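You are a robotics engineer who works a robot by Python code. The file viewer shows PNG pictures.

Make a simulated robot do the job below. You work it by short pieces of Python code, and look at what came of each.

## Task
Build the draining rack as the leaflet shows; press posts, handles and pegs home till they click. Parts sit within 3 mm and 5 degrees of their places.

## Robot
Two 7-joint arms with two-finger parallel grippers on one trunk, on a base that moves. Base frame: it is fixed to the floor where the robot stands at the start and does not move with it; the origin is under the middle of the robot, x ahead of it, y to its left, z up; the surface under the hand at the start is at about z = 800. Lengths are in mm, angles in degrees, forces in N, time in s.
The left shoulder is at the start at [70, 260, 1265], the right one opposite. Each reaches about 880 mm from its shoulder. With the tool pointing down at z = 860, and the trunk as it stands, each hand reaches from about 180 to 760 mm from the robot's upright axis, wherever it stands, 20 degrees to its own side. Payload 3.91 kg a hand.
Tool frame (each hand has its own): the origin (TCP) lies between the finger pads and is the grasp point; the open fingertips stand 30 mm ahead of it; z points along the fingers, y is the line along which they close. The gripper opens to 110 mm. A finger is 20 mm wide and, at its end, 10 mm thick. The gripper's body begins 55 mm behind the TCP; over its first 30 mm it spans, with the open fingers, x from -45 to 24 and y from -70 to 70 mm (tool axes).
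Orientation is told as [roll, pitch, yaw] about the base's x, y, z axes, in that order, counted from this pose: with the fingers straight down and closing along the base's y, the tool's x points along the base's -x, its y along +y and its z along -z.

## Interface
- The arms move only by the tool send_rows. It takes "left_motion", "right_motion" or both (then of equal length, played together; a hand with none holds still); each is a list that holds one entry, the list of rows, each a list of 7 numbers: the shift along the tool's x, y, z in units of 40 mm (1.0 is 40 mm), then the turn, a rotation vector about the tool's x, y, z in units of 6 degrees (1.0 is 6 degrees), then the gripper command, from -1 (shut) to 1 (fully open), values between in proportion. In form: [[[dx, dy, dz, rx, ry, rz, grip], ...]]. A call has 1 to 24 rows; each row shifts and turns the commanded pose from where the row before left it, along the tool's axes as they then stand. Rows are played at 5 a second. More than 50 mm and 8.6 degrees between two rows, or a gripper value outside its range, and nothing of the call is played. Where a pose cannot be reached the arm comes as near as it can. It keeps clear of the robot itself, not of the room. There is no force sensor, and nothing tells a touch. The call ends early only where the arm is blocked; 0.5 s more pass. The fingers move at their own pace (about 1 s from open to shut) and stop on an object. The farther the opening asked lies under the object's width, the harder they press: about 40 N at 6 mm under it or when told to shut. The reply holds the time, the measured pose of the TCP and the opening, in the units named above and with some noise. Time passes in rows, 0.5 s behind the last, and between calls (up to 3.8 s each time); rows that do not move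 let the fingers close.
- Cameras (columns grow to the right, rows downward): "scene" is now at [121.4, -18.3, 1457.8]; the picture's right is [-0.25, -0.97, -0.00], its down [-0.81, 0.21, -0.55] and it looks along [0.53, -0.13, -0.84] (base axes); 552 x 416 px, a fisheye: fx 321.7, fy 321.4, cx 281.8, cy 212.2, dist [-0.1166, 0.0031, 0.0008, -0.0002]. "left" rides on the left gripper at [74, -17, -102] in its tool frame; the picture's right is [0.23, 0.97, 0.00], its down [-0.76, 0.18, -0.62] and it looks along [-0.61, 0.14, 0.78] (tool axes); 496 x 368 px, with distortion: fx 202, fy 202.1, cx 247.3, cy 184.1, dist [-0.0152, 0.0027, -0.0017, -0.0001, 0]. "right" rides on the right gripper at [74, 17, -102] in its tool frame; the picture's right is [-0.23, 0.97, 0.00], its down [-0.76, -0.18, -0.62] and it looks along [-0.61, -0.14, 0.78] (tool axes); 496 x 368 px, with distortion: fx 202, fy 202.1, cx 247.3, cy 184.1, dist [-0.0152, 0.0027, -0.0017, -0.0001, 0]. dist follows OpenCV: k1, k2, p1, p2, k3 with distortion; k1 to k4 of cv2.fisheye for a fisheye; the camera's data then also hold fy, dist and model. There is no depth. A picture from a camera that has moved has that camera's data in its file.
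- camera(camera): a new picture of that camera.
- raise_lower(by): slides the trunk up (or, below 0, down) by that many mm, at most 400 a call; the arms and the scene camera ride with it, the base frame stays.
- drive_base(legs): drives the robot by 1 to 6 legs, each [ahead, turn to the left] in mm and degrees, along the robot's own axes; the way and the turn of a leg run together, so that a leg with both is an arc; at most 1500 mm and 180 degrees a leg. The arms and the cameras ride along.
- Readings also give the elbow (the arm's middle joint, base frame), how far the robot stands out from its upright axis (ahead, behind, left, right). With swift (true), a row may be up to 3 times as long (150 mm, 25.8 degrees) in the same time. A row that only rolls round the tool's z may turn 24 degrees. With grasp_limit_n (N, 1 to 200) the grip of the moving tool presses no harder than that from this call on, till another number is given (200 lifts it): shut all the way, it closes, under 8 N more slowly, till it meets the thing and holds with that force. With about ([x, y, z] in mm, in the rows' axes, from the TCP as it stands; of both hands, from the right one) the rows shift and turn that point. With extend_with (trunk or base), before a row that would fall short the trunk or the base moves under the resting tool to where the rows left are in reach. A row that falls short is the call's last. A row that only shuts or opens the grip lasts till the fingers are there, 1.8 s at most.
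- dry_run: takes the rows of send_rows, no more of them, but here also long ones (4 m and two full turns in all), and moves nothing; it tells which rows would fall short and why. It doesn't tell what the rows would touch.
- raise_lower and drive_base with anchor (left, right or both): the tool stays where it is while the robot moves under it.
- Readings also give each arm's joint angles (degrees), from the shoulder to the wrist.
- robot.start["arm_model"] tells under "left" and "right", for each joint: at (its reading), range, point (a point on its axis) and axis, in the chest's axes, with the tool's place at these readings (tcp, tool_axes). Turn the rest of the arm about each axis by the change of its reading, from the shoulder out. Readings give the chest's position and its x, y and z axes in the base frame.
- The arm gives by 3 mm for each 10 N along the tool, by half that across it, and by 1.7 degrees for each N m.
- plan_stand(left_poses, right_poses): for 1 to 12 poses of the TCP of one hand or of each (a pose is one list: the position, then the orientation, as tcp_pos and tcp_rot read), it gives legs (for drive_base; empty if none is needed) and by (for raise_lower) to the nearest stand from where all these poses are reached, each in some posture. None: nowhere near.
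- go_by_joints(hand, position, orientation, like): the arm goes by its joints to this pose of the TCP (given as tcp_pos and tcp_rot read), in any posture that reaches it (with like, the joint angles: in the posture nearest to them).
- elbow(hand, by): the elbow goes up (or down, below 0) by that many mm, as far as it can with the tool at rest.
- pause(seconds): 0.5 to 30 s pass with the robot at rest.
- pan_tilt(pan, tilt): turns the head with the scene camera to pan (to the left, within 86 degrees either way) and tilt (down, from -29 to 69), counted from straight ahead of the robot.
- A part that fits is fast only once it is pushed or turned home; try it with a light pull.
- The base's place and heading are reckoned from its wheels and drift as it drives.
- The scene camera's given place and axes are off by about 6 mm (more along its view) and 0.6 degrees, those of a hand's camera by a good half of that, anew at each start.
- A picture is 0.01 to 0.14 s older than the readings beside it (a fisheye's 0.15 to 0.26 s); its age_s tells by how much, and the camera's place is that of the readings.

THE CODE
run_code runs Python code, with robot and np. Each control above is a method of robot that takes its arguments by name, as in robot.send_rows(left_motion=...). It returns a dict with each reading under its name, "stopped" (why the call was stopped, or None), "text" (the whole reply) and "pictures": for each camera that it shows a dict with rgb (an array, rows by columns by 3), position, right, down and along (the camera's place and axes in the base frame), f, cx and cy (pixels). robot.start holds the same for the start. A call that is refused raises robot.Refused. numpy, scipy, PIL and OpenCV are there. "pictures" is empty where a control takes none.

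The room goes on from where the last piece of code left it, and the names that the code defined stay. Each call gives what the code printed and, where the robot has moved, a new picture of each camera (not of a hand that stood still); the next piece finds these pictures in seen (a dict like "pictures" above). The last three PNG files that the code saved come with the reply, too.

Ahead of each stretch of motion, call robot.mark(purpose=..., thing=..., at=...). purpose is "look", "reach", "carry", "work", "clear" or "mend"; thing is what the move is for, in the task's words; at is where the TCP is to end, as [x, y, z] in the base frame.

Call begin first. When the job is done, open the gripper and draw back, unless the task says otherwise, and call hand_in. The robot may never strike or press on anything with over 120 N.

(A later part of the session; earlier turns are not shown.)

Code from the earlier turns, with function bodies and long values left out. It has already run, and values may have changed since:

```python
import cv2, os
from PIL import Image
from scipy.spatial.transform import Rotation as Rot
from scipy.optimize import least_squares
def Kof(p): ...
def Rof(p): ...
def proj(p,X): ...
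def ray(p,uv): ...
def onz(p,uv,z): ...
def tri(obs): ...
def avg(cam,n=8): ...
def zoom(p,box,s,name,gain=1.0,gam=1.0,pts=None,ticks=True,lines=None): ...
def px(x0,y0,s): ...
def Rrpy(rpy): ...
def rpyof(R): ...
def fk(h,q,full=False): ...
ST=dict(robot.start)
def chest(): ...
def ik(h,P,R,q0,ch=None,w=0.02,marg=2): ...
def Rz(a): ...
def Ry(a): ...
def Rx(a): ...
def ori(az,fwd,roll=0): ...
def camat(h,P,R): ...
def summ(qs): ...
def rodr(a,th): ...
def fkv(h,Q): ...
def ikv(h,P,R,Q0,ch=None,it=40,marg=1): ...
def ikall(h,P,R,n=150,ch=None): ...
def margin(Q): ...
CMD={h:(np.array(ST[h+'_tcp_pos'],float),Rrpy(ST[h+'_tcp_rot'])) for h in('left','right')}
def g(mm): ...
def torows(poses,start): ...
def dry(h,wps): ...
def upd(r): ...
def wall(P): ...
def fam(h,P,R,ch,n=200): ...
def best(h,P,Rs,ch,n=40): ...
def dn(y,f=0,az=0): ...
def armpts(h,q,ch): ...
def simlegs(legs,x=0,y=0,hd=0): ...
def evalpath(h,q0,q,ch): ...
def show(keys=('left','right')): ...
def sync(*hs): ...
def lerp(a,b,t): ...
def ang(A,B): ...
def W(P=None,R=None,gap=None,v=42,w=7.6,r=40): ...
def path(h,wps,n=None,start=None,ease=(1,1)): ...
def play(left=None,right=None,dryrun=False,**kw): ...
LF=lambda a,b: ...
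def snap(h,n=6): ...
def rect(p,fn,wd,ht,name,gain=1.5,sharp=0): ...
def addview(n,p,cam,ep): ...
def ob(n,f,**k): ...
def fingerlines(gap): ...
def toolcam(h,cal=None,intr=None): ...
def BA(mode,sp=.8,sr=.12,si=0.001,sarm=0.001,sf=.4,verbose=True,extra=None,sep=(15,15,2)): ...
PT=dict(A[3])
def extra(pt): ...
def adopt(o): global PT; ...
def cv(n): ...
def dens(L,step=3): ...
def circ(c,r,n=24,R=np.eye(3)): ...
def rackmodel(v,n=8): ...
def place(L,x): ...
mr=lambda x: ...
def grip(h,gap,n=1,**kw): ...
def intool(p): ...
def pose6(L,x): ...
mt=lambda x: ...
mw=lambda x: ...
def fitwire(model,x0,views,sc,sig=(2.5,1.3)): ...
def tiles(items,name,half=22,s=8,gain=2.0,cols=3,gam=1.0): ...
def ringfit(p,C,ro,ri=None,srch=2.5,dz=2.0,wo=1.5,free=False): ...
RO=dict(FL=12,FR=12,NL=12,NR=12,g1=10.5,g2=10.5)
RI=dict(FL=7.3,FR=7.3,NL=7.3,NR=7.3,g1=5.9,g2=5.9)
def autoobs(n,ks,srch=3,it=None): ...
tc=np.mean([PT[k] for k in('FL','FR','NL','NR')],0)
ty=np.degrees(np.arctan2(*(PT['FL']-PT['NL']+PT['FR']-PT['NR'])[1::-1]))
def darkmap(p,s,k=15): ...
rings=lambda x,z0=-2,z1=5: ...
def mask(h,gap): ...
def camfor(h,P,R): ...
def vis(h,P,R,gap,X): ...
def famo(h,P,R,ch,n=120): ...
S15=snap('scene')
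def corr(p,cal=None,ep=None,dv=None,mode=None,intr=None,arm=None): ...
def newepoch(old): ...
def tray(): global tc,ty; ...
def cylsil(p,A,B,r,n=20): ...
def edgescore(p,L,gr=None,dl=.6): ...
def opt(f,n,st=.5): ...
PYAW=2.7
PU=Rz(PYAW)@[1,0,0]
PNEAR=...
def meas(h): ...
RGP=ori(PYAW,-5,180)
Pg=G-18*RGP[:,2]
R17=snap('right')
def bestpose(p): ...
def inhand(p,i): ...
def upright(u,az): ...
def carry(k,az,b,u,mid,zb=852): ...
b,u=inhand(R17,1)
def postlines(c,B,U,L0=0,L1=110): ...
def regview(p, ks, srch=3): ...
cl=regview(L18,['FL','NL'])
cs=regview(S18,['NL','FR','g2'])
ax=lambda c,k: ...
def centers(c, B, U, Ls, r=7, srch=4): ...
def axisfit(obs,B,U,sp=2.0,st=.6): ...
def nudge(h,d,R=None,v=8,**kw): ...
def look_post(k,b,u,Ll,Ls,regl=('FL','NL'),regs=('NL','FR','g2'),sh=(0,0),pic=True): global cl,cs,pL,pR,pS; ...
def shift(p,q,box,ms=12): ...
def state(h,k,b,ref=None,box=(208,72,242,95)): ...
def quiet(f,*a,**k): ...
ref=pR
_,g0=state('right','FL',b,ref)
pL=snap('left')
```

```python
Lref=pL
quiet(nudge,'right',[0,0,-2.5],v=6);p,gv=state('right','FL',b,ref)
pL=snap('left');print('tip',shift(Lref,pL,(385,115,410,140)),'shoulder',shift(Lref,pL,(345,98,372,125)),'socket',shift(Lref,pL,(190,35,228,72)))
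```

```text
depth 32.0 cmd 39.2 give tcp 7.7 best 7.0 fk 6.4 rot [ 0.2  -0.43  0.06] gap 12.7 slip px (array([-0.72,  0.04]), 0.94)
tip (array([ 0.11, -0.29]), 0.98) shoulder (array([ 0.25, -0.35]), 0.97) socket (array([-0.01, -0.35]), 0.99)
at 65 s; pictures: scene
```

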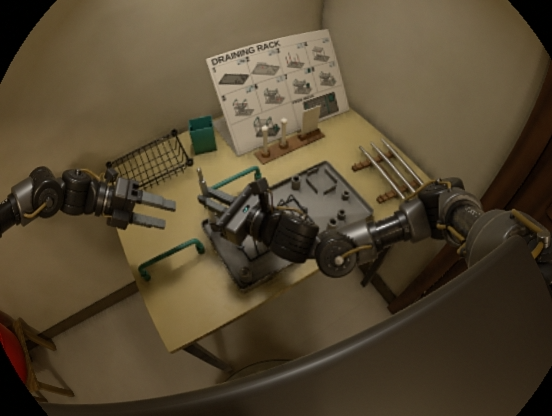

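```python
robot.mark(purpose='work',thing='post 1: light pull to check',at=(CMD['right'][0]+[0,0,10]).round().tolist())
Lref=pL
quiet(nudge,'right',[0,0,7.5+2.8],v=6);p,gv=state('right','FL',b,ref)
pL=snap('left');print('tip',shift(Lref,pL,(385,115,410,140)),'shoulder',shift(Lref,pL,(345,98,372,125)),'socket',shift(Lref,pL,(190,35,228,72)),'handle',shift(Lref,pL,(160,92,192,120)))
```

```text
depth 32.2 cmd 28.9 give tcp -2.1 best -3.4 fk -0.9 rot [ 0.08 -0.13  0.02] gap 12.6 slip px (array([-0.65,  0.11]), 0.94)
tip (array([0.61, 1.25]), 0.96) shoulder (array([0.6, 1.4]), 0.96) socket (array([1.36, 1.36]), 0.97) handle (array([0.18, 1.11]), 0.97)
at 66 s; pictures: scene
```

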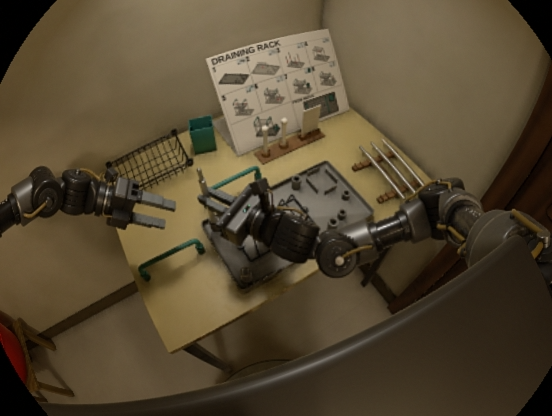

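```python
def release_and_next(i,Lg=120,tz=19.5,Rg=None,back=2.8,via=None):
    global Pg,RG_
    RG_=RGP if Rg is None else Rg
    robot.mark(purpose='clear',thing='post',at=(CMD['right'][0]-CMD['right'][1][:,2]*50).round().tolist())
    quiet(nudge,'right',[0,0,-back],v=6);grip('right',34)
    Pg=PNEAR[i]+PU*Lg-tz*RG_[:,2];sync('right');P,R=CMD['right']
    w=[W(P-R[:,2]*50+[0,0,5],v=22,r=20),W(via if via is not None else [470,-300,1000],lerp((P,R,0),(P,RG_,0),.6)[1],r=120,w=8),W(Pg-RG_[:,2]*85,RG_,gap=30,w=8,r=30),W(Pg-RG_[:,2]*45,v=22)]
    pr=path('right',w)
    assert play(right=pr,dryrun=True)
    robot.mark(purpose='reach',thing=f'post {i}',at=Pg.round().tolist())
    play(right=pr)
def check_lying(i):
    p=snap('right',4);c=corr(p);o=centers(c,PNEAR[i],PU,[(60,110,7),(140,172,7),(180,200,5)]) if False else None
    zoom(p,(130,0,430,230),3.6,'a.png',1.8,lines=[proj(c,l) for l in cylsil(c,PNEAR[i]+PU*20,PNEAR[i]+PU*175,7)+cylsil(c,PNEAR[i]+PU*175,PNEAR[i]+PU*205,5)]+[proj(c,circ(PNEAR[i]+PU*175,7,R=Rz(PYAW)@Ry(90)))]);return p
release_and_next(2);R20=check_lying(2);L20=snap('left');S20=snap('scene')
zoom(L20,(150,0,450,200),3.6,'b.png',2.2)
```

```text
right gap 33.3 tcp [501.0, -5.9, 932.1] [1.0, 84.7, -144.1] err [ 1.4  0.6 -1.9] None
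18 rows: every row is in reach
right 18 rows; cmd [ 522.7 -459.1  883.6] err [ 0.7 -0.9  3.2] [-0.21  0.19  0.12] gap 30.8 q [  90   43 -120   59  -69   16  -77] elbow [ 326 -446 1241] wall 198 chest z 1260.8
at 72 s; pictures: scene, right, a.png, b.png
```

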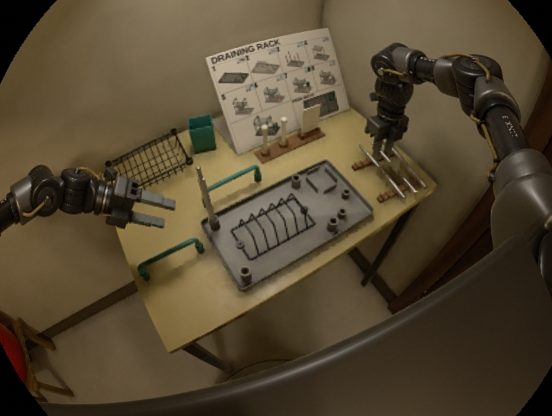

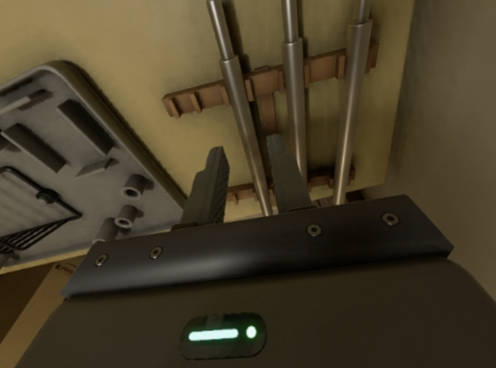

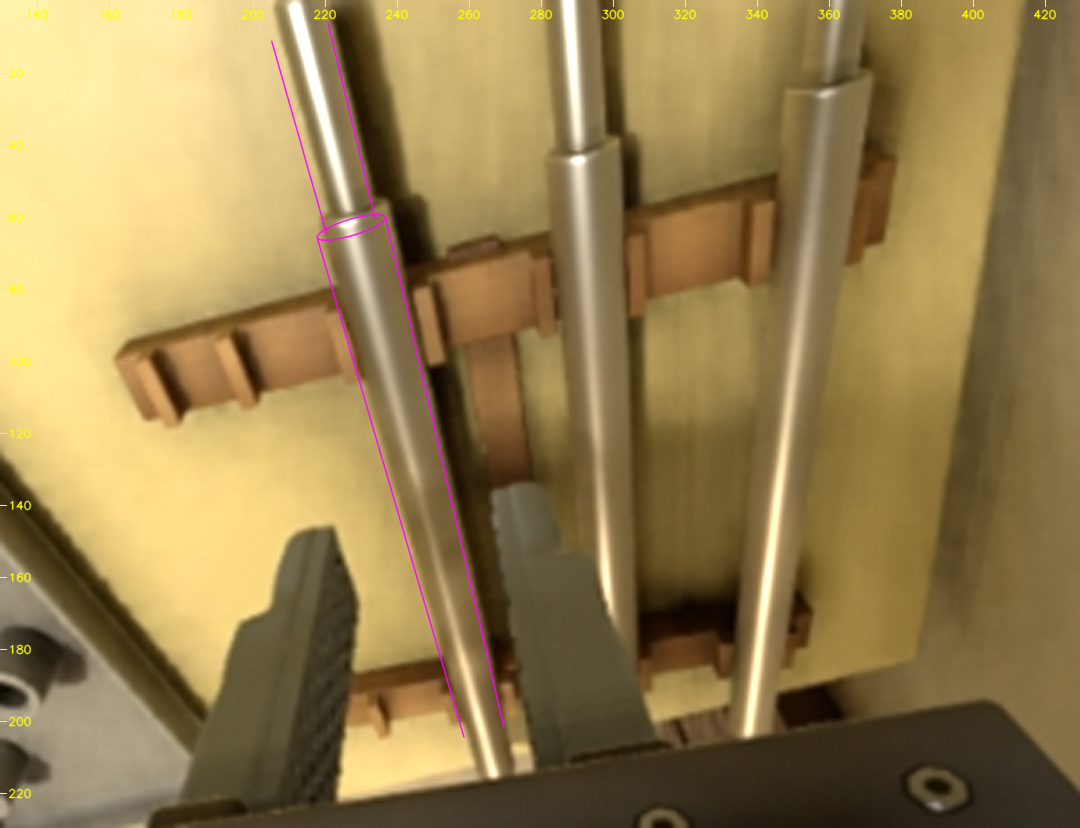

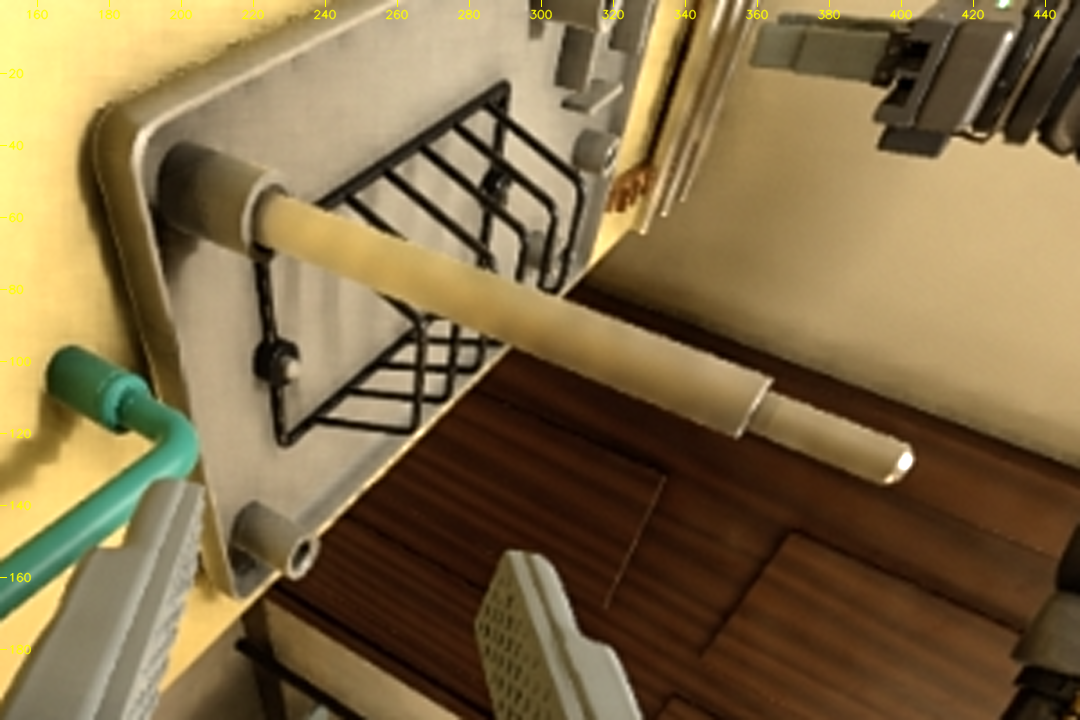

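```python
def sync2(h,w=.7):
    P,R=bestpose(snap(h,1));c=lerp((*CMD[h],0),(P,R,0),w);CMD[h]=c[:2]
def pick_post(i):
    global b,u,Rgr
    sync2('right');play(right=path('right',[W(Pg,RG_,v=14)]));grip('right',0);Rgr=snap('right',4)
    b,u=inhand(Rgr,i);print('vs first grip',shift(R17,Rgr,(208,72,242,95),25))
    assert 11<ST['right_finger_gap']<15
def carry_post(k,az,mid,name):
    sync2('right',.5);pr=carry(k,az,b,u,mid,zb=849);assert play(right=pr,dryrun=True)
    robot.mark(purpose='carry',thing=name,at=pr[-1][0].round().tolist());play(right=pr)
    assert 11<ST['right_finger_gap']<15
pick_post(2);carry_post('NL',55,[440,-260,1005],'post 2 to the near-left socket')
B2,U2=look_post('NL',b,u,[(3,35,7),(35,70,7),(70,100,7)],[(5,40,7),(40,80,7),(145,172,7)],regl=('NL',),regs=('FR','g2'),sh=(1,1))
print(shift(Rgr,pR,(208,62,242,90)))
```

```text
right 5 rows; cmd [ 518.8 -459.3  838.7] err [ 1.8 -0.6 -0.5] [0.2  0.01 0.08] gap 30.8 q [  84   41 -120   54  -64   16  -78] elbow [ 329 -434 1212] wall 209 chest z 1260.8
right gap 12.4 tcp [519.1, -458.9, 839.3] [-0.2, -5.0, -177.2] err [0.3 0.4 0.6] None
in hand: bottom [-120.      0.     29.91] axis [ 1.    0.   -0.09]
vs first grip (array([ -2.9 , -10.98]), 0.98)
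bottom end path [[397, -465, 829], [397, -465, 848], [395, -460, 870], [388, -440, 878], [382, -417, 881], [377, -393, 884], [373, -369, 888], [370, -343, 891], [368, -316, 893], [367, -288, 894], [366, -259, 894], [366, -228, 894], [366, -196, 893], [366, -163, 892], [367, -129, 890], [367, -95, 890], [367, -60, 891], [368, -28, 887], [369, -19, 869], [370, -18, 856], [370, -17, 849]]
21 rows: every row is in reach
right 21 rows; cmd [359.2 -32.4 971.2] err [ 1.8 -0.5  0.3] [-0.09  0.1  -0.4 ] gap 12.4 q [  42   50 -104  131   34  -12 -147] elbow [ 199 -477 1063] wall 187 chest z 1265.2
kin off [ 1.4 -0.8  8.3] tilt [0.09 0.12]
left dv [ 0.42  0.32 -1.05  0.08 -0.09  0.  ] res [-0.1 -0.1]
scene dv [ 0.66  0.03 -0.77  0.06 -0.02  0.1 ] res [ 0.8  0.4 -0.8 -0.4]
left (3, 35) side [ 0.66 -0.75  0.  ] off -0.6 edges [ 0.3 -1.4]
left (35, 70) side [ 0.66 -0.75  0.  ] off -0.4 edges [ 0.3 -1.2]
left (70, 100) side [ 0.66 -0.75  0.  ] off -1.0 edges [ 0.4 -1.1]
scene (5, 40) side [ 0.15  0.99 -0.  ] off 2.0 edges [0.9 3. ]
scene (40, 80) side [ 0.15  0.99 -0.  ] off 0.9 edges [ 0.9 -2.2]
scene (145, 172) side [ 0.15  0.99 -0.  ] off 2.0 edges [0.7 2.7]
SEEN off [3.1 1.6 8.3] tilt [-0.07  0.25]
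(array([ 8.74, -4.35]), 0.64)
at 78 s; pictures: scene, right, a.png
```

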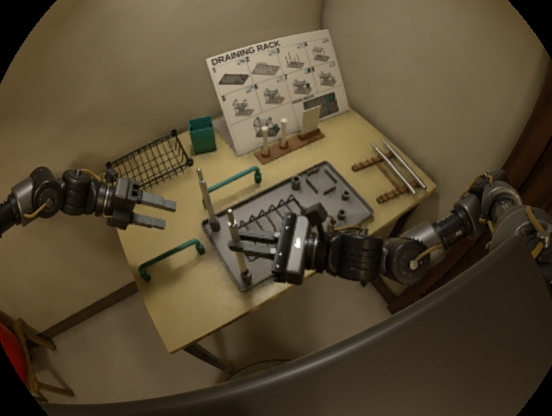

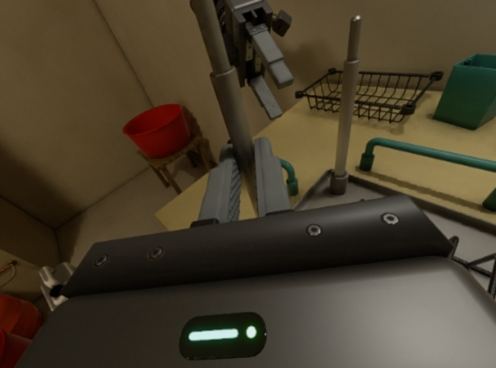

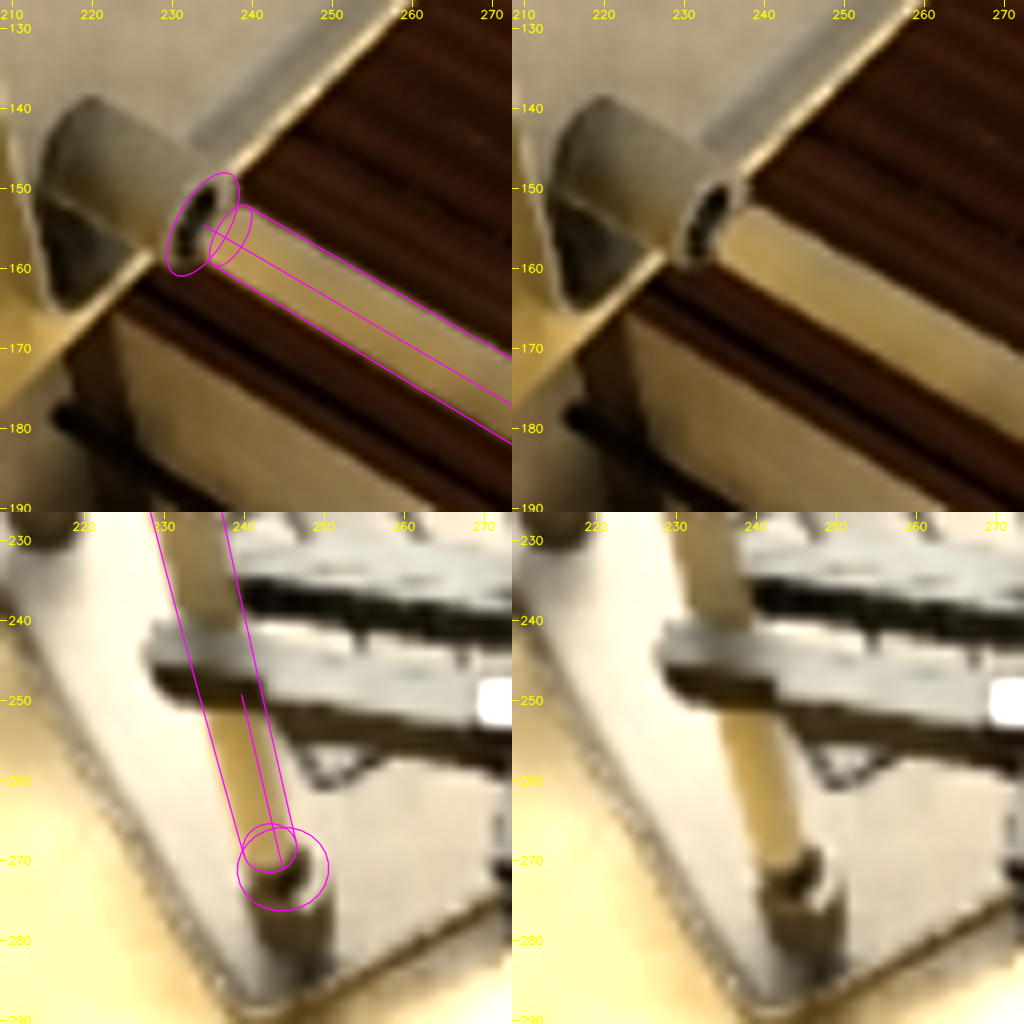

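```python
def enter(k,dx,dy,h0):
    P,R=CMD['right'];play(right=path('right',[W(P+[dx,dy,-(h0-4)],v=4,r=1),W(P+[dx,dy,-(h0+5)],v=4)]))
    p,gv=state('right',k,b,pR,box=(205,60,242,90));return gv
gv=enter('NL',-3.2,-2.0,8.3)
pL=snap('left');pS=snap('scene');tiles([(pL,(240,158)),(pS,(243,262))],'a.png',half=32,s=8,cols=2,gain=2.1)
```

```text
right 6 rows; cmd [356.  -34.4 957.9] err [1.5 1.1 0.3] [-0.3  -0.03 -0.39] gap 12.4 q [  40   50 -105  129   35  -10 -148] elbow [ 194 -473 1059] wall 192 chest z 1265.2
depth 4.9 cmd 4.3 give tcp 0.3 best -0.5 fk 0.8 rot [-0.38 -0.06 -0.36] gap 12.4 slip px (array([ 0.16, -0.37]), 0.89)
at 80 s; pictures: scene, right, a.png
```

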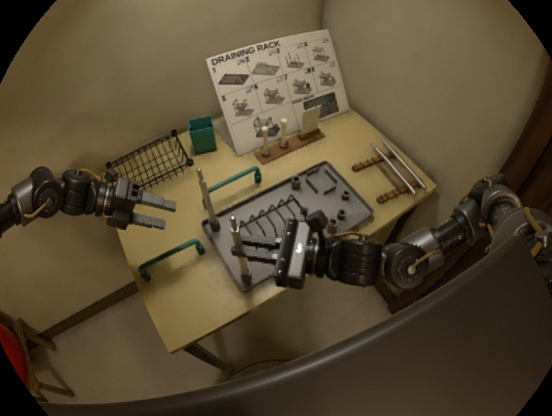

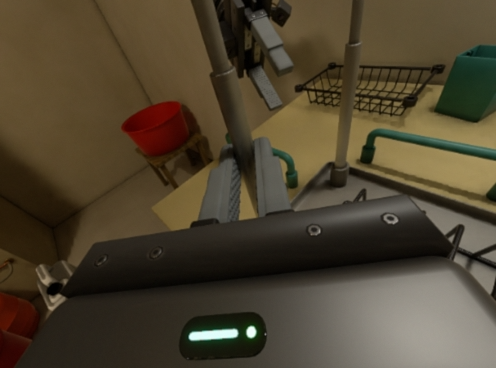

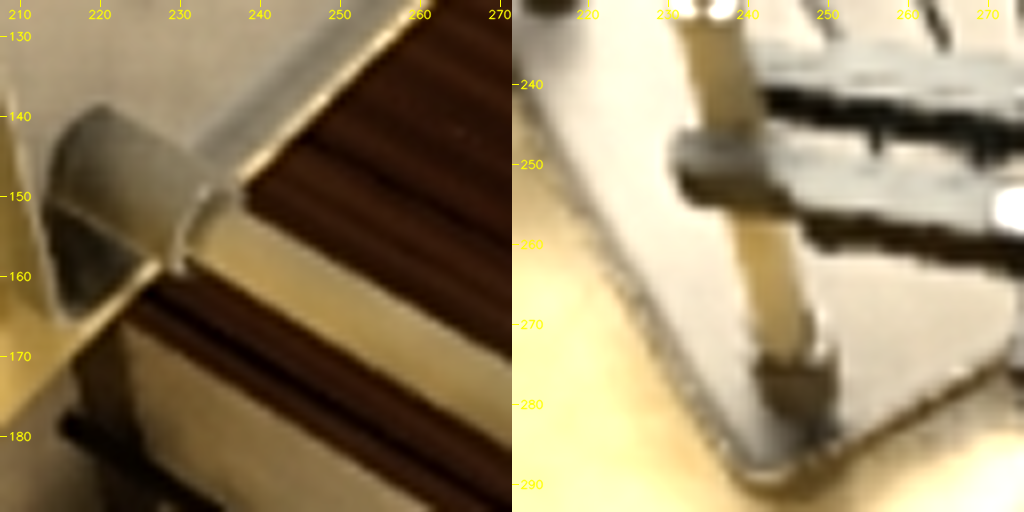

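```python
def press_post(k,depth_now,name,boxes,cam='left',home=32,over=7):
    P,R=CMD['right'];ref=snap('right',2);tot=home+over-depth_now
    robot.mark(purpose='work',thing=name+': press home',at=(P-[0,0,home-depth_now]).round().tolist())
    quiet(play,right=path('right',[W(P-[0,0,tot-12],v=9,r=1),W(P-[0,0,tot],v=4)]))
    p,gv=state('right',k,b,ref,box=(205,60,242,90));A=snap(cam)
    assert gv>3.5,'no resistance'
    robot.mark(purpose='work',thing=name+': light pull to check',at=(P-[0,0,home-depth_now-3]).round().tolist())
    quiet(nudge,'right',[0,0,gv+3.3],v=6);state('right',k,b,ref,box=(205,60,242,90));B_=snap(cam)
    for n,X in boxes.items():
        uv=proj(corr(A),X)[0].astype(int);e=proj(corr(A),np.array(X)+[0,0,1])[0]-proj(corr(A),X)[0]
        s,q=shift(A,B_,(max(uv[0]-11,0),max(uv[1]-11,0),uv[0]+11,uv[1]+11),6);print(n,uv,'shift px',s,q,'-> up mm %.1f'%(s@e/(e@e)))
    return A,B_
A,B_=press_post('NL',4.9,'post 2',{'socket':PT['NL']-[0,0,18],'tip':PT['NL']+[0,0,172],'shoulder':PT['NL']+[0,0,143],'FLsocket':PT['FL']-[0,0,18],'handle(still)':[478,70,825]})
Image.fromarray(np.vstack([zoom(p,(150,80,400,240),4,None,2.1) for p in(A,B_)])).save('a.png')
```

```text
depth 34.0 cmd 38.4 give tcp 4.7 best 4.4 fk 5.0 rot [ 0.23 -0.21 -0.4 ] gap 12.5 slip px (array([ -3.2, -12. ]), 0.75)
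depth 33.5 cmd 30.8 give tcp -1.8 best -2.7 fk -1.2 rot [-0.02  0.13 -0.27] gap 12.4 slip px (array([ -2.68, -12.  ]), 0.74)
socket [225 148] shift px [0.3  1.03] 0.98 -> up mm 1.5
tip [329 208] shift px [0.   0.04] 1.0 -> up mm 0.0
shoulder [310 198] shift px [ 0.01 -0.  ] 1.0 -> up mm 0.0
FLsocket [210  53] shift px [0.06 2.11] 0.99 -> up mm 1.1
handle(still) [172 112] shift px [0.26 0.85] 0.98 -> up mm 0.9
at 82 s; pictures: scene, right, a.png
```

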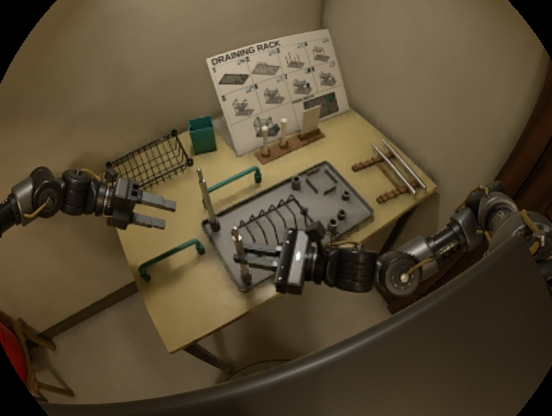

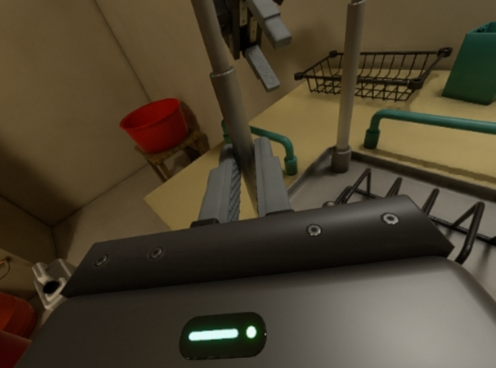

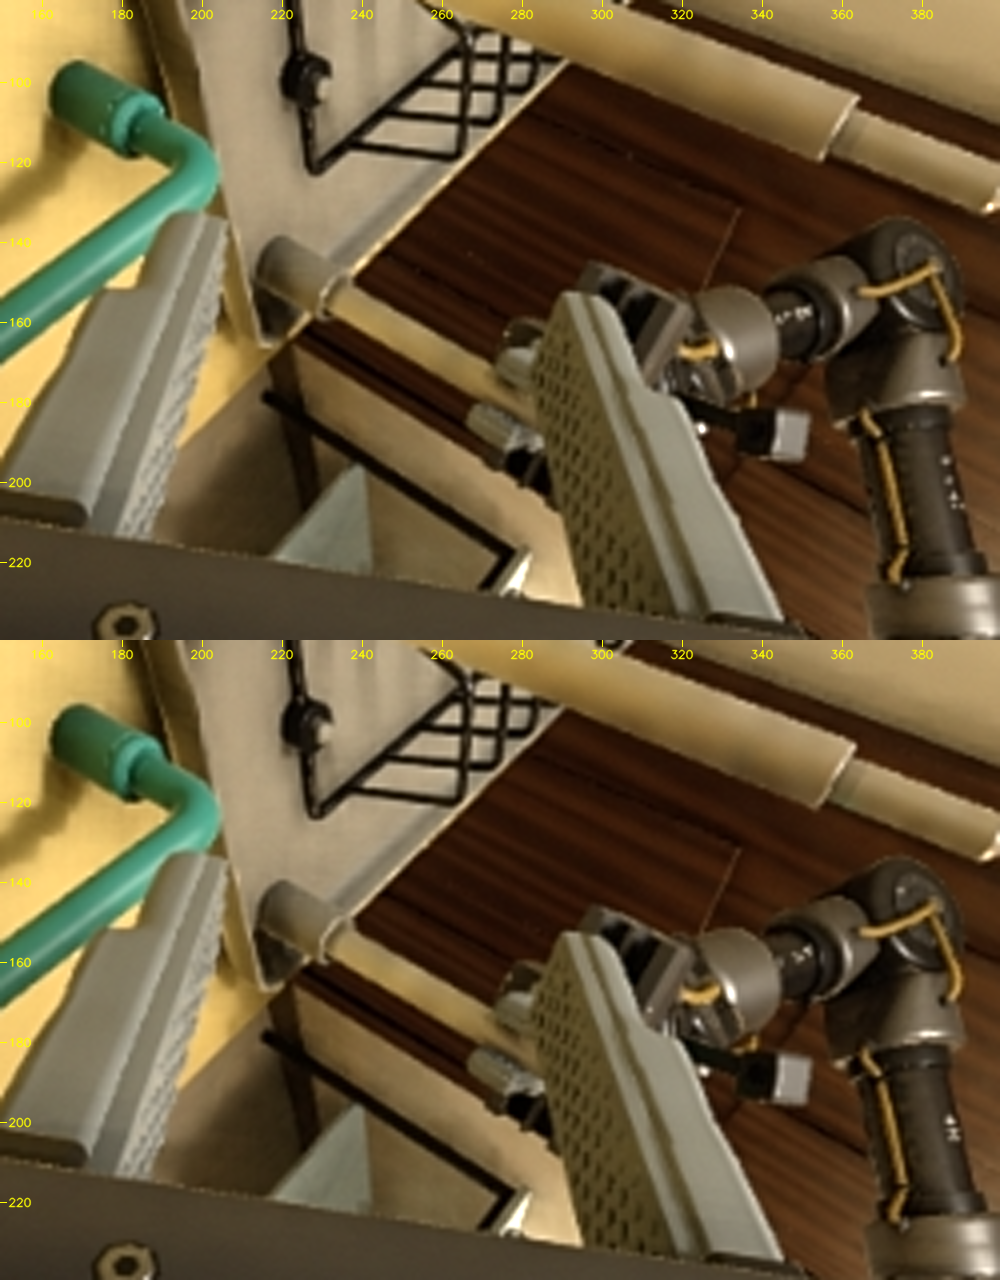

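```python
PL2=np.array([490,100,950.]);RL2=Rz(18)@Rx(-55)@ori(0,0,180)
c=camfor('left',PL2,RL2);X=np.array([PT['FR']+[0,0,5],PT['FR']+[0,0,90],PT['NR']+[0,0,5],PT['NR']+[0,0,90]]);print(c['position'],vis('left',PL2,RL2,60,X))
d=np.array([PT[k] for k in('FL','FR','NR','NL')])-c['position'];print(np.degrees(np.arctan2(d[:,1],d[:,0])))
def release_and_next(i,Lg=120,tz=19.5,Rg=None,back=3,via=None,left=None):
    global Pg,RG_
    RG_=RGP if Rg is None else Rg
    Pg=PNEAR[i]+PU*Lg-tz*RG_[:,2]
    robot.mark(purpose='clear',thing='post',at=(CMD['right'][0]-CMD['right'][1][:,2]*50).round().tolist())
    quiet(nudge,'right',[0,0,-back],v=6);grip('right',34);sync2('right',.5);P,R=CMD['right']
    w=[W(P-R[:,2]*50+[0,0,5],v=22,r=20),W(via if via is not None else [470,-300,1000],lerp((P,R,0),(P,RG_,0),.6)[1],r=120,w=8),W(Pg-RG_[:,2]*85,RG_,gap=30,w=8,r=30),W(Pg-RG_[:,2]*45,v=22)]
    pr=path('right',w);pl=path('left',left) if left else None
    assert play(right=pr,left=pl,dryrun=True)
    robot.mark(purpose='reach',thing=f'post {i}',at=Pg.round().tolist())
    play(right=pr,left=pl)
release_and_next(3,via=[430,-320,995],left=[W(PL2,RL2,w=4)]);R21=check_lying(3);L21=snap('left');S21=snap('scene')
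zoom(L21,(150,0,450,220),3.6,'b.png',2.2,pts=proj(corr(L21),[PT[k] for k in RO]))
```

```text
[532.02 210.94 993.12] [(288, 107, 42), (326, 124, 38), (263, 169, 17), (293, 187, 0)]
[ -93.74  -87.17 -105.58 -125.41]
right gap 33.5 tcp [356.9, -33.6, 929.6] [-0.1, 85.1, -125.6] err [0.9 0.8 1.2] None
18 rows: every row is in reach
left 18 rows; cmd [490. 100. 950.] err [1.5 1.1 2.8] [ 0.19  0.06 -0.2 ] gap 59.6 q [  76   39 -104  112  -16  -12  -14] elbow [ 374  527 1176] wall 1152 chest z 1261.2
right 18 rows; cmd [ 523.8 -503.1  883.6] err [0.5 0.8 0.8] [-0.2  -0.01  0.12] gap 30.5 q [  86   42 -118   47  -71   18  -88] elbow [ 330 -443 1230] wall 200 chest z 1261.2
at 88 s; pictures: scene, right, left, a.png, b.png
```

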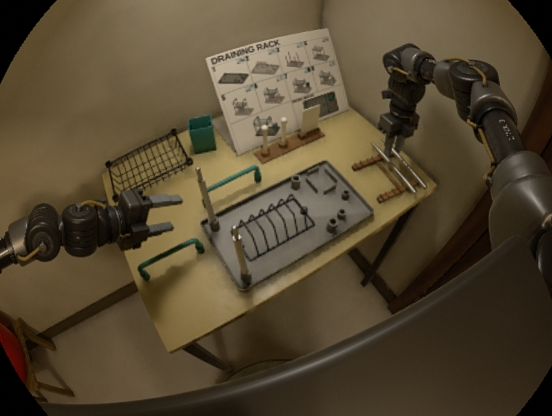

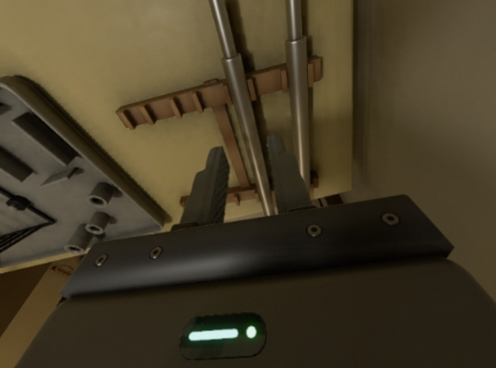

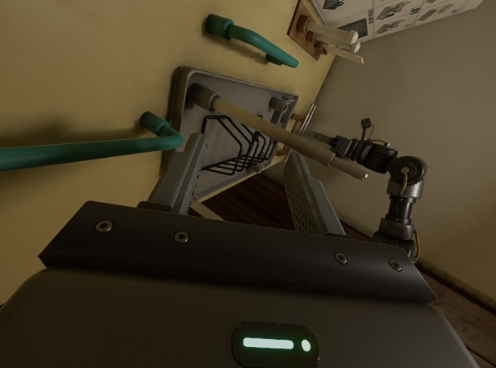

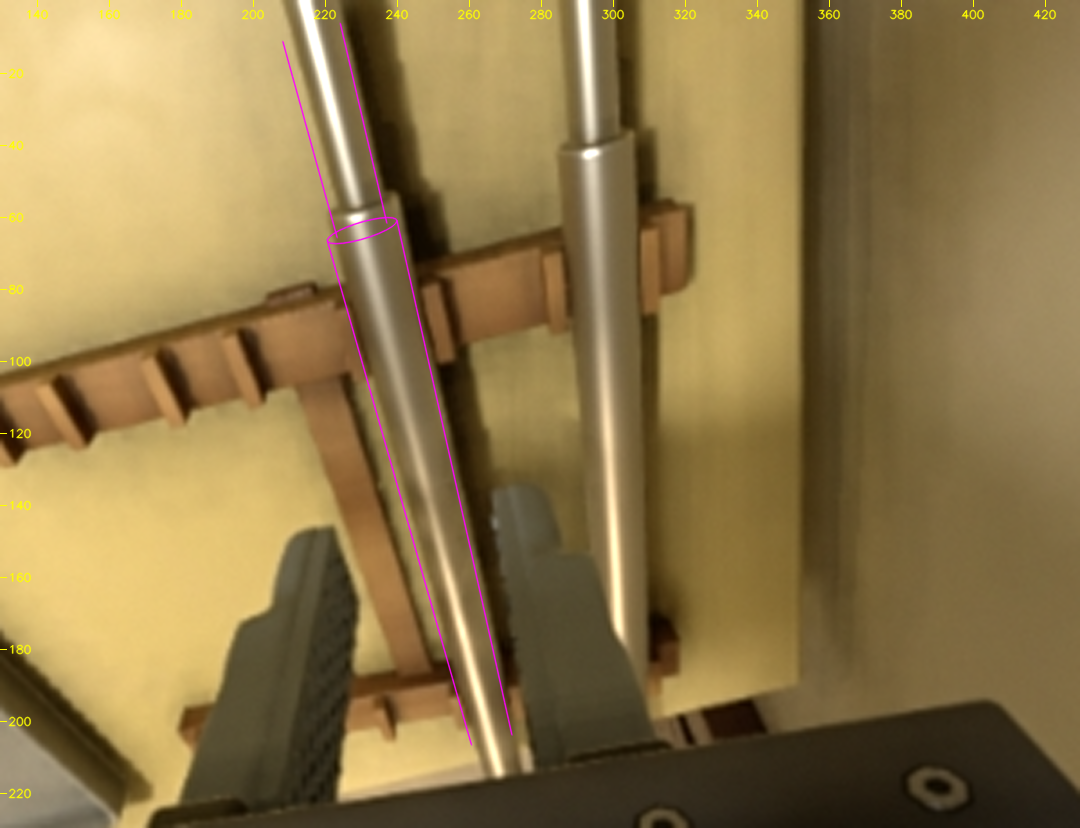

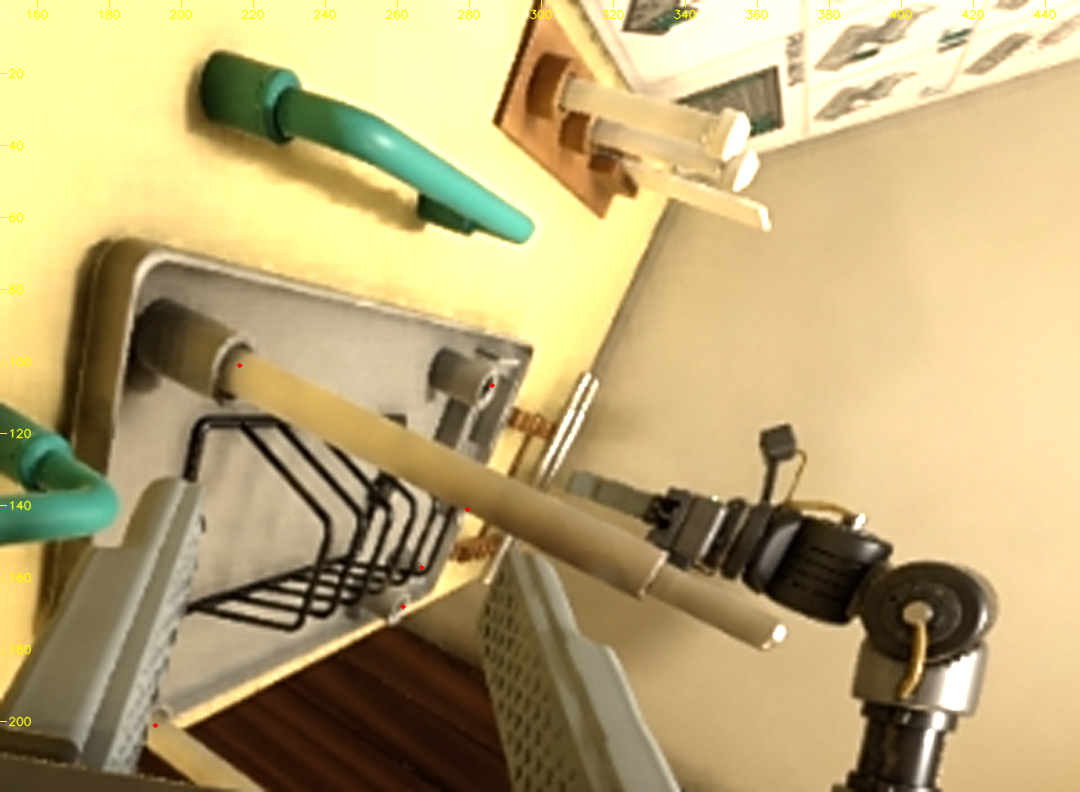

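```python
TM=dict(FL=(75,115,0),FR=(75,-115,0),NL=(-75,115,0),NR=(-75,-115,0),g1=(-60,-157,-13.1),g2=(-20,-203.2,-13.1))
def settray(x):
    for k,v in TM.items(): PT[k]=Rz(x[3])@np.array(v,float)+x[:3]
    tray()
def fittray(views,srch=3.6,prior=(3,3,.5,.7),pic=None):
    ob_=[];it=[]
    for p,ks in views:
        c=corr(p);o=[]
        for k in ks:
            C=ringfit(c,PT[k],RO[k],RI[k],srch,dz=2 if k[0]!='g' else 1.5);o.append(proj(c,C)[0]);it.append((c,o[-1],[proj(c,circ(C,RO[k]))]))
        ob_.append(np.array(o))
    x0=np.r_[tc,ty]
    def f(x):
        T=x0+x[:4];r=[x[:4]/prior]
        for j,((p,ks),o) in enumerate(zip(views,ob_)):
            d=x[4+6*j:10+6*j];r+=[(proj(corr(p,dv=d),[Rz(T[3])@np.array(TM[k],float)+T[:3] for k in ks])-o).ravel()/.3,d/([.9,.9,.9,.1,.1,.1] if p['name']!='scene' else [.6,.6,.6,.06,.06,.06])]
        return np.concatenate(r)
    s=least_squares(f,np.zeros(4+6*len(views)),loss='soft_l1');print('tray moved',s.x[:4],'cost %.1f'%s.cost)
    if pic: tiles(it,pic,half=14,s=7,cols=6)
    return x0+s.x[:4]
print('vs S15/S20:');fittray([(S15,['FL','NL','FR','NR','g1','g2'])]);fittray([(S21,['FR','NR','g1','g2'])])
settray(fittray([(S21,['FR','NR','g1','g2']),(R21,['NR','g1','g2']),(L21,['FR','NR'])],pic='b.png'))
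PNEAR[3]=PNEAR[3]+PU*3.3;PNEAR[4]=PNEAR[4]+PU*3;Pg=Pg+PU*2
def pick_post(i):
    global b,u,Rgr
    sync2('right');play(right=path('right',[W(Pg,RG_,v=14)]));grip('right',0);Rgr=snap('right',4)
    b,u=inhand(Rgr,i);s,q=shift(R17,Rgr,(208,72,242,95),30);print('vs first grip',s,q,'-> bottom x',-123.25-s[1]/2.25)
    assert 11<ST['right_finger_gap']<15
pick_post(3);carry_post('FR',35,[520,-370,1005],'post 3 to the far-right socket')
B2,U2=look_post('FR',b,u,[(3,35,7),(35,70,7),(70,100,7)],[(5,40,7),(40,80,7),(145,172,7)],regl=('NR','FR'),regs=('NR','g1'),sh=(1.5,1.5))
```

```text
vs S15/S20:
tray moved [-1.28 -0.61 -0.09 -0.18] cost 5.4
tray moved [-1.62  0.32  0.02 -0.07] cost 3.3
tray moved [-2.32  0.03 -0.06  0.1 ] cost 5.6
tray [ 459.53 -118.99  840.03] 8.831382762796357
right 5 rows; cmd [ 521.9 -503.2  838.7] err [ 0.3 -0.8 -1.1] [-0.19 -0.11  0.12] gap 30.5 q [  81   40 -118   40  -66   20  -89] elbow [ 336 -425 1196] wall 218 chest z 1260.9
right gap 12.4 tcp [522.1, -503.5, 839.2] [0.2, -4.9, -177.4] err [ 0.2 -0.3  0.5] None
in hand: bottom [-118.72    0.     29.32] axis [ 1.    0.   -0.09]
vs first grip [-2.26 -8.  ] 0.98 -> bottom x -119.69562351951997
bottom end path [[401, -509, 829], [401, -509, 849], [402, -504, 871], [405, -487, 879], [410, -469, 882], [416, -451, 886], [424, -433, 890], [433, -413, 892], [444, -393, 894], [456, -372, 894], [469, -351, 894], [483, -329, 893], [498, -306, 891], [513, -283, 890], [528, -260, 891], [544, -234, 887], [550, -224, 870], [551, -222, 856], [551, -221, 849]]
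19 rows: every row is in reach
right 19 rows; cmd [ 535.8 -232.   969.8] err [-1.3  1.8 -0.1] [-0.09  0.1  -0.1 ] gap 12.4 q [  55   62 -103  107   35   -2 -117] elbow [ 195 -520 1138] wall 145 chest z 1260.5
kin off [-1.   0.9  7.9] tilt [0.09 0.19]
left dv [ 0.99  1.04  0.24  0.02 -0.03  0.07] res [-0.2  0.5  0.2 -0.5]
scene dv [-0.17  0.29 -0.12  0.04  0.02  0.04] res [ 0.   0.5 -0.1 -0.4]
left (3, 35) side [ 1.    0.04 -0.  ] off 0.5 edges [0.4 1. ]
left (35, 70) side [ 1.    0.04 -0.  ] off 0.9 edges [0.1 1.1]
left (70, 100) side [ 1.    0.04 -0.  ] off 0.9 edges [0.1 1.2]
scene (5, 40) side [ 0.47  0.88 -0.  ] off 0.2 edges [-0.1  0.6]
scene (40, 80) side [ 0.47  0.88 -0.  ] off -0.3 edges [-2.2  0.3]
scene (145, 172) side [ 0.47  0.88 -0.  ] off -0.8 edges [-1.5  1. ]
SEEN off [1.2 2.1 7.9] tilt [ 0.08 -0.09]
at 94 s; pictures: scene, right, b.png, a.png
```

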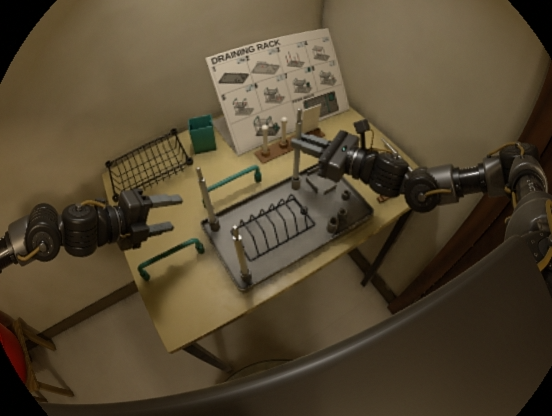

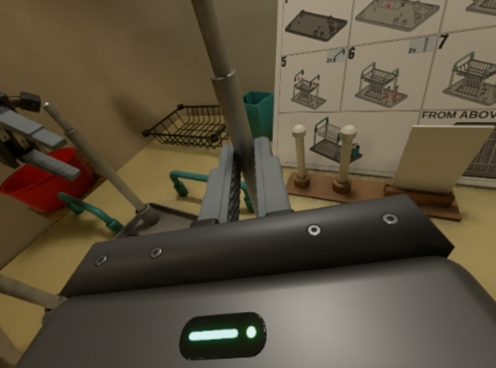

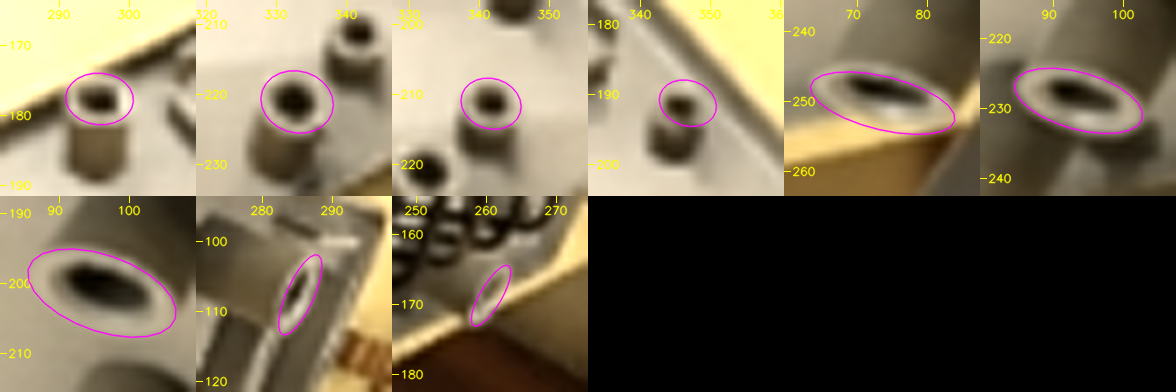

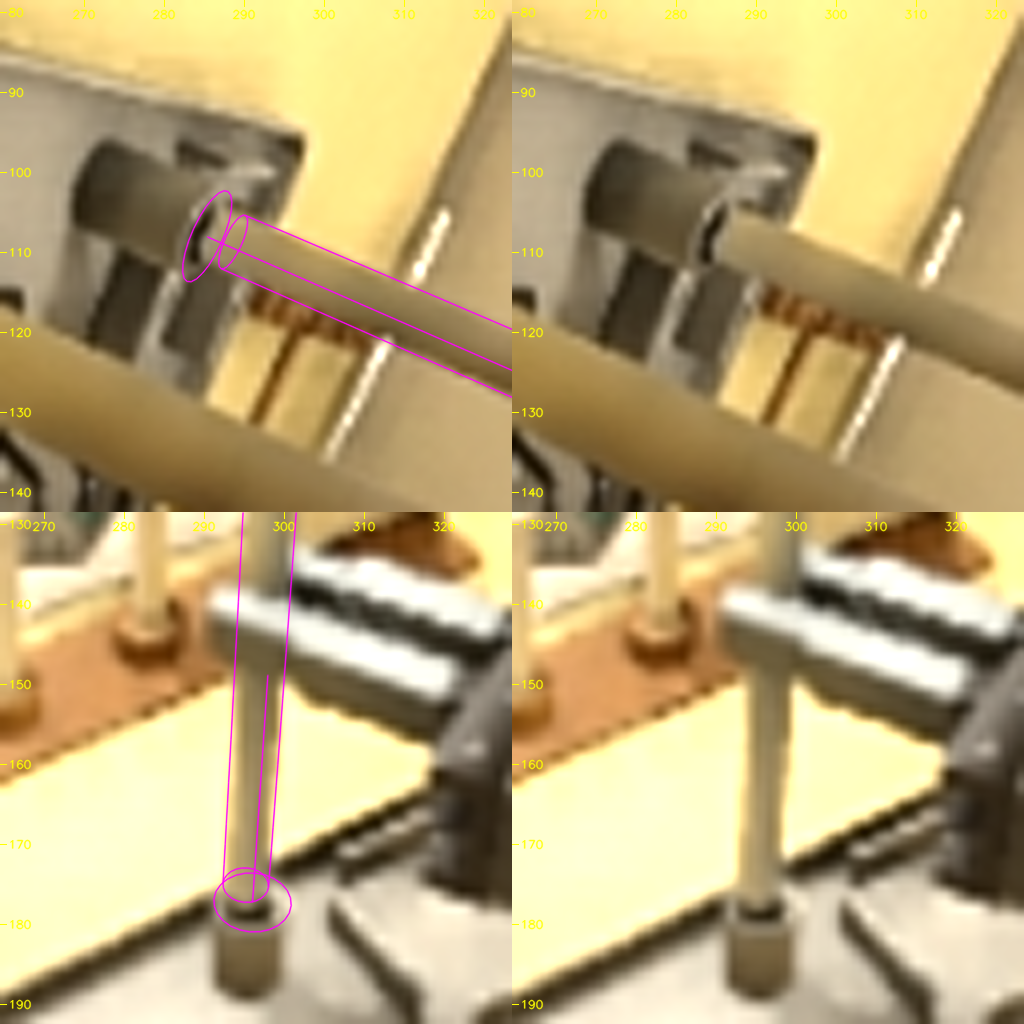

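```python
Z=np.array([0,0,1.])
def reloff(k,views,h0,Ls=((3,30,7),(30,60,7)),rs=12,Lsock=(-26,-6)):
    A=[];y=[]
    for c in views:
        s0=centers(c,PT[k],Z,[(*Lsock,rs)],srch=3.5)[0];o=centers(c,PT[k]+[0,0,h0],Z,Ls,srch=6)
        A.append(s0[1][:2]);y.append(np.mean([q[2] for q in o])-s0[2])
    d=np.linalg.lstsq(np.array(A),np.array(y),rcond=None)[0];print('side offsets',np.round(y,1),'-> foot off',d.round(1));return d
d=reloff('FR',[cl,cs],7)
```

```text
left (-26, -6) side [ 1.    0.04 -0.  ] off 0.6 edges [1.  0.5]
left (3, 30) side [ 1.    0.04 -0.  ] off 1.2 edges [ 1.  -5.3]
left (30, 60) side [ 1.    0.04 -0.  ] off 1.4 edges [0.9 1.8]
scene (-26, -6) side [ 0.48  0.88 -0.  ] off 1.9 edges [-0.7  2.3]
scene (3, 30) side [ 0.48  0.88 -0.  ] off 2.5 edges [2.3 2.7]
scene (30, 60) side [ 0.48  0.88 -0.  ] off 3.0 edges [1.2 3.4]
side offsets [0.7 0.8] -> foot off [0.7 0.6]
at 94 s; pictures: none, as the robot has not moved
```

```python
gv=enter('FR',-.7,-.7,7.5)
if gv<1.8:
    A,B_=press_post('FR',4.7,'post 3',{'socket':PT['FR']-[0,0,18],'tip':PT['FR']+[0,0,172],'FLsocket':PT['FL']-[0,0,18],'handle(still)':[600,15,820]})
    Image.fromarray(np.vstack([zoom(p,(220,70,420,190),5,None,2.1) for p in(A,B_)])).save('a.png')
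```

```text
right 5 rows; cmd [ 535.1 -232.7  957.3] err [1.3 0.3 0.3] [-0.09  0.34 -0.11] gap 12.4 q [  54   61 -103  105   36   -1 -117] elbow [ 193 -514 1132] wall 151 chest z 1260.4
depth 3.6 cmd 3.5 give tcp 0.3 best 0.1 fk -0.9 rot [-0.21  0.39 -0.06] gap 12.4 slip px (array([-0.03, -0.15]), 0.99)
depth 31.0 cmd 37.8 give tcp 7.3 best 6.6 fk 6.8 rot [ 0.2  -0.45 -0.11] gap 12.5 slip px (array([-0.44, -0.16]), 0.88)
depth 29.8 cmd 27.9 give tcp -1.5 best -1.8 fk 0.4 rot [-0.2  -0.15 -0.02] gap 12.4 slip px (array([-0.43,  0.01]), 0.9)
socket [277 103] shift px [0.2  1.15] 0.97 -> up mm 1.5
tip [366 141] shift px [0.25 1.36] 0.93 -> up mm 1.3
FLsocket [202  95] shift px [-0.79  1.43] 0.96 -> up mm -0.1
handle(still) [221  10] shift px [0.87 1.88] 0.99 -> up mm 1.7
at 99 s; pictures: scene, right, a.png
```

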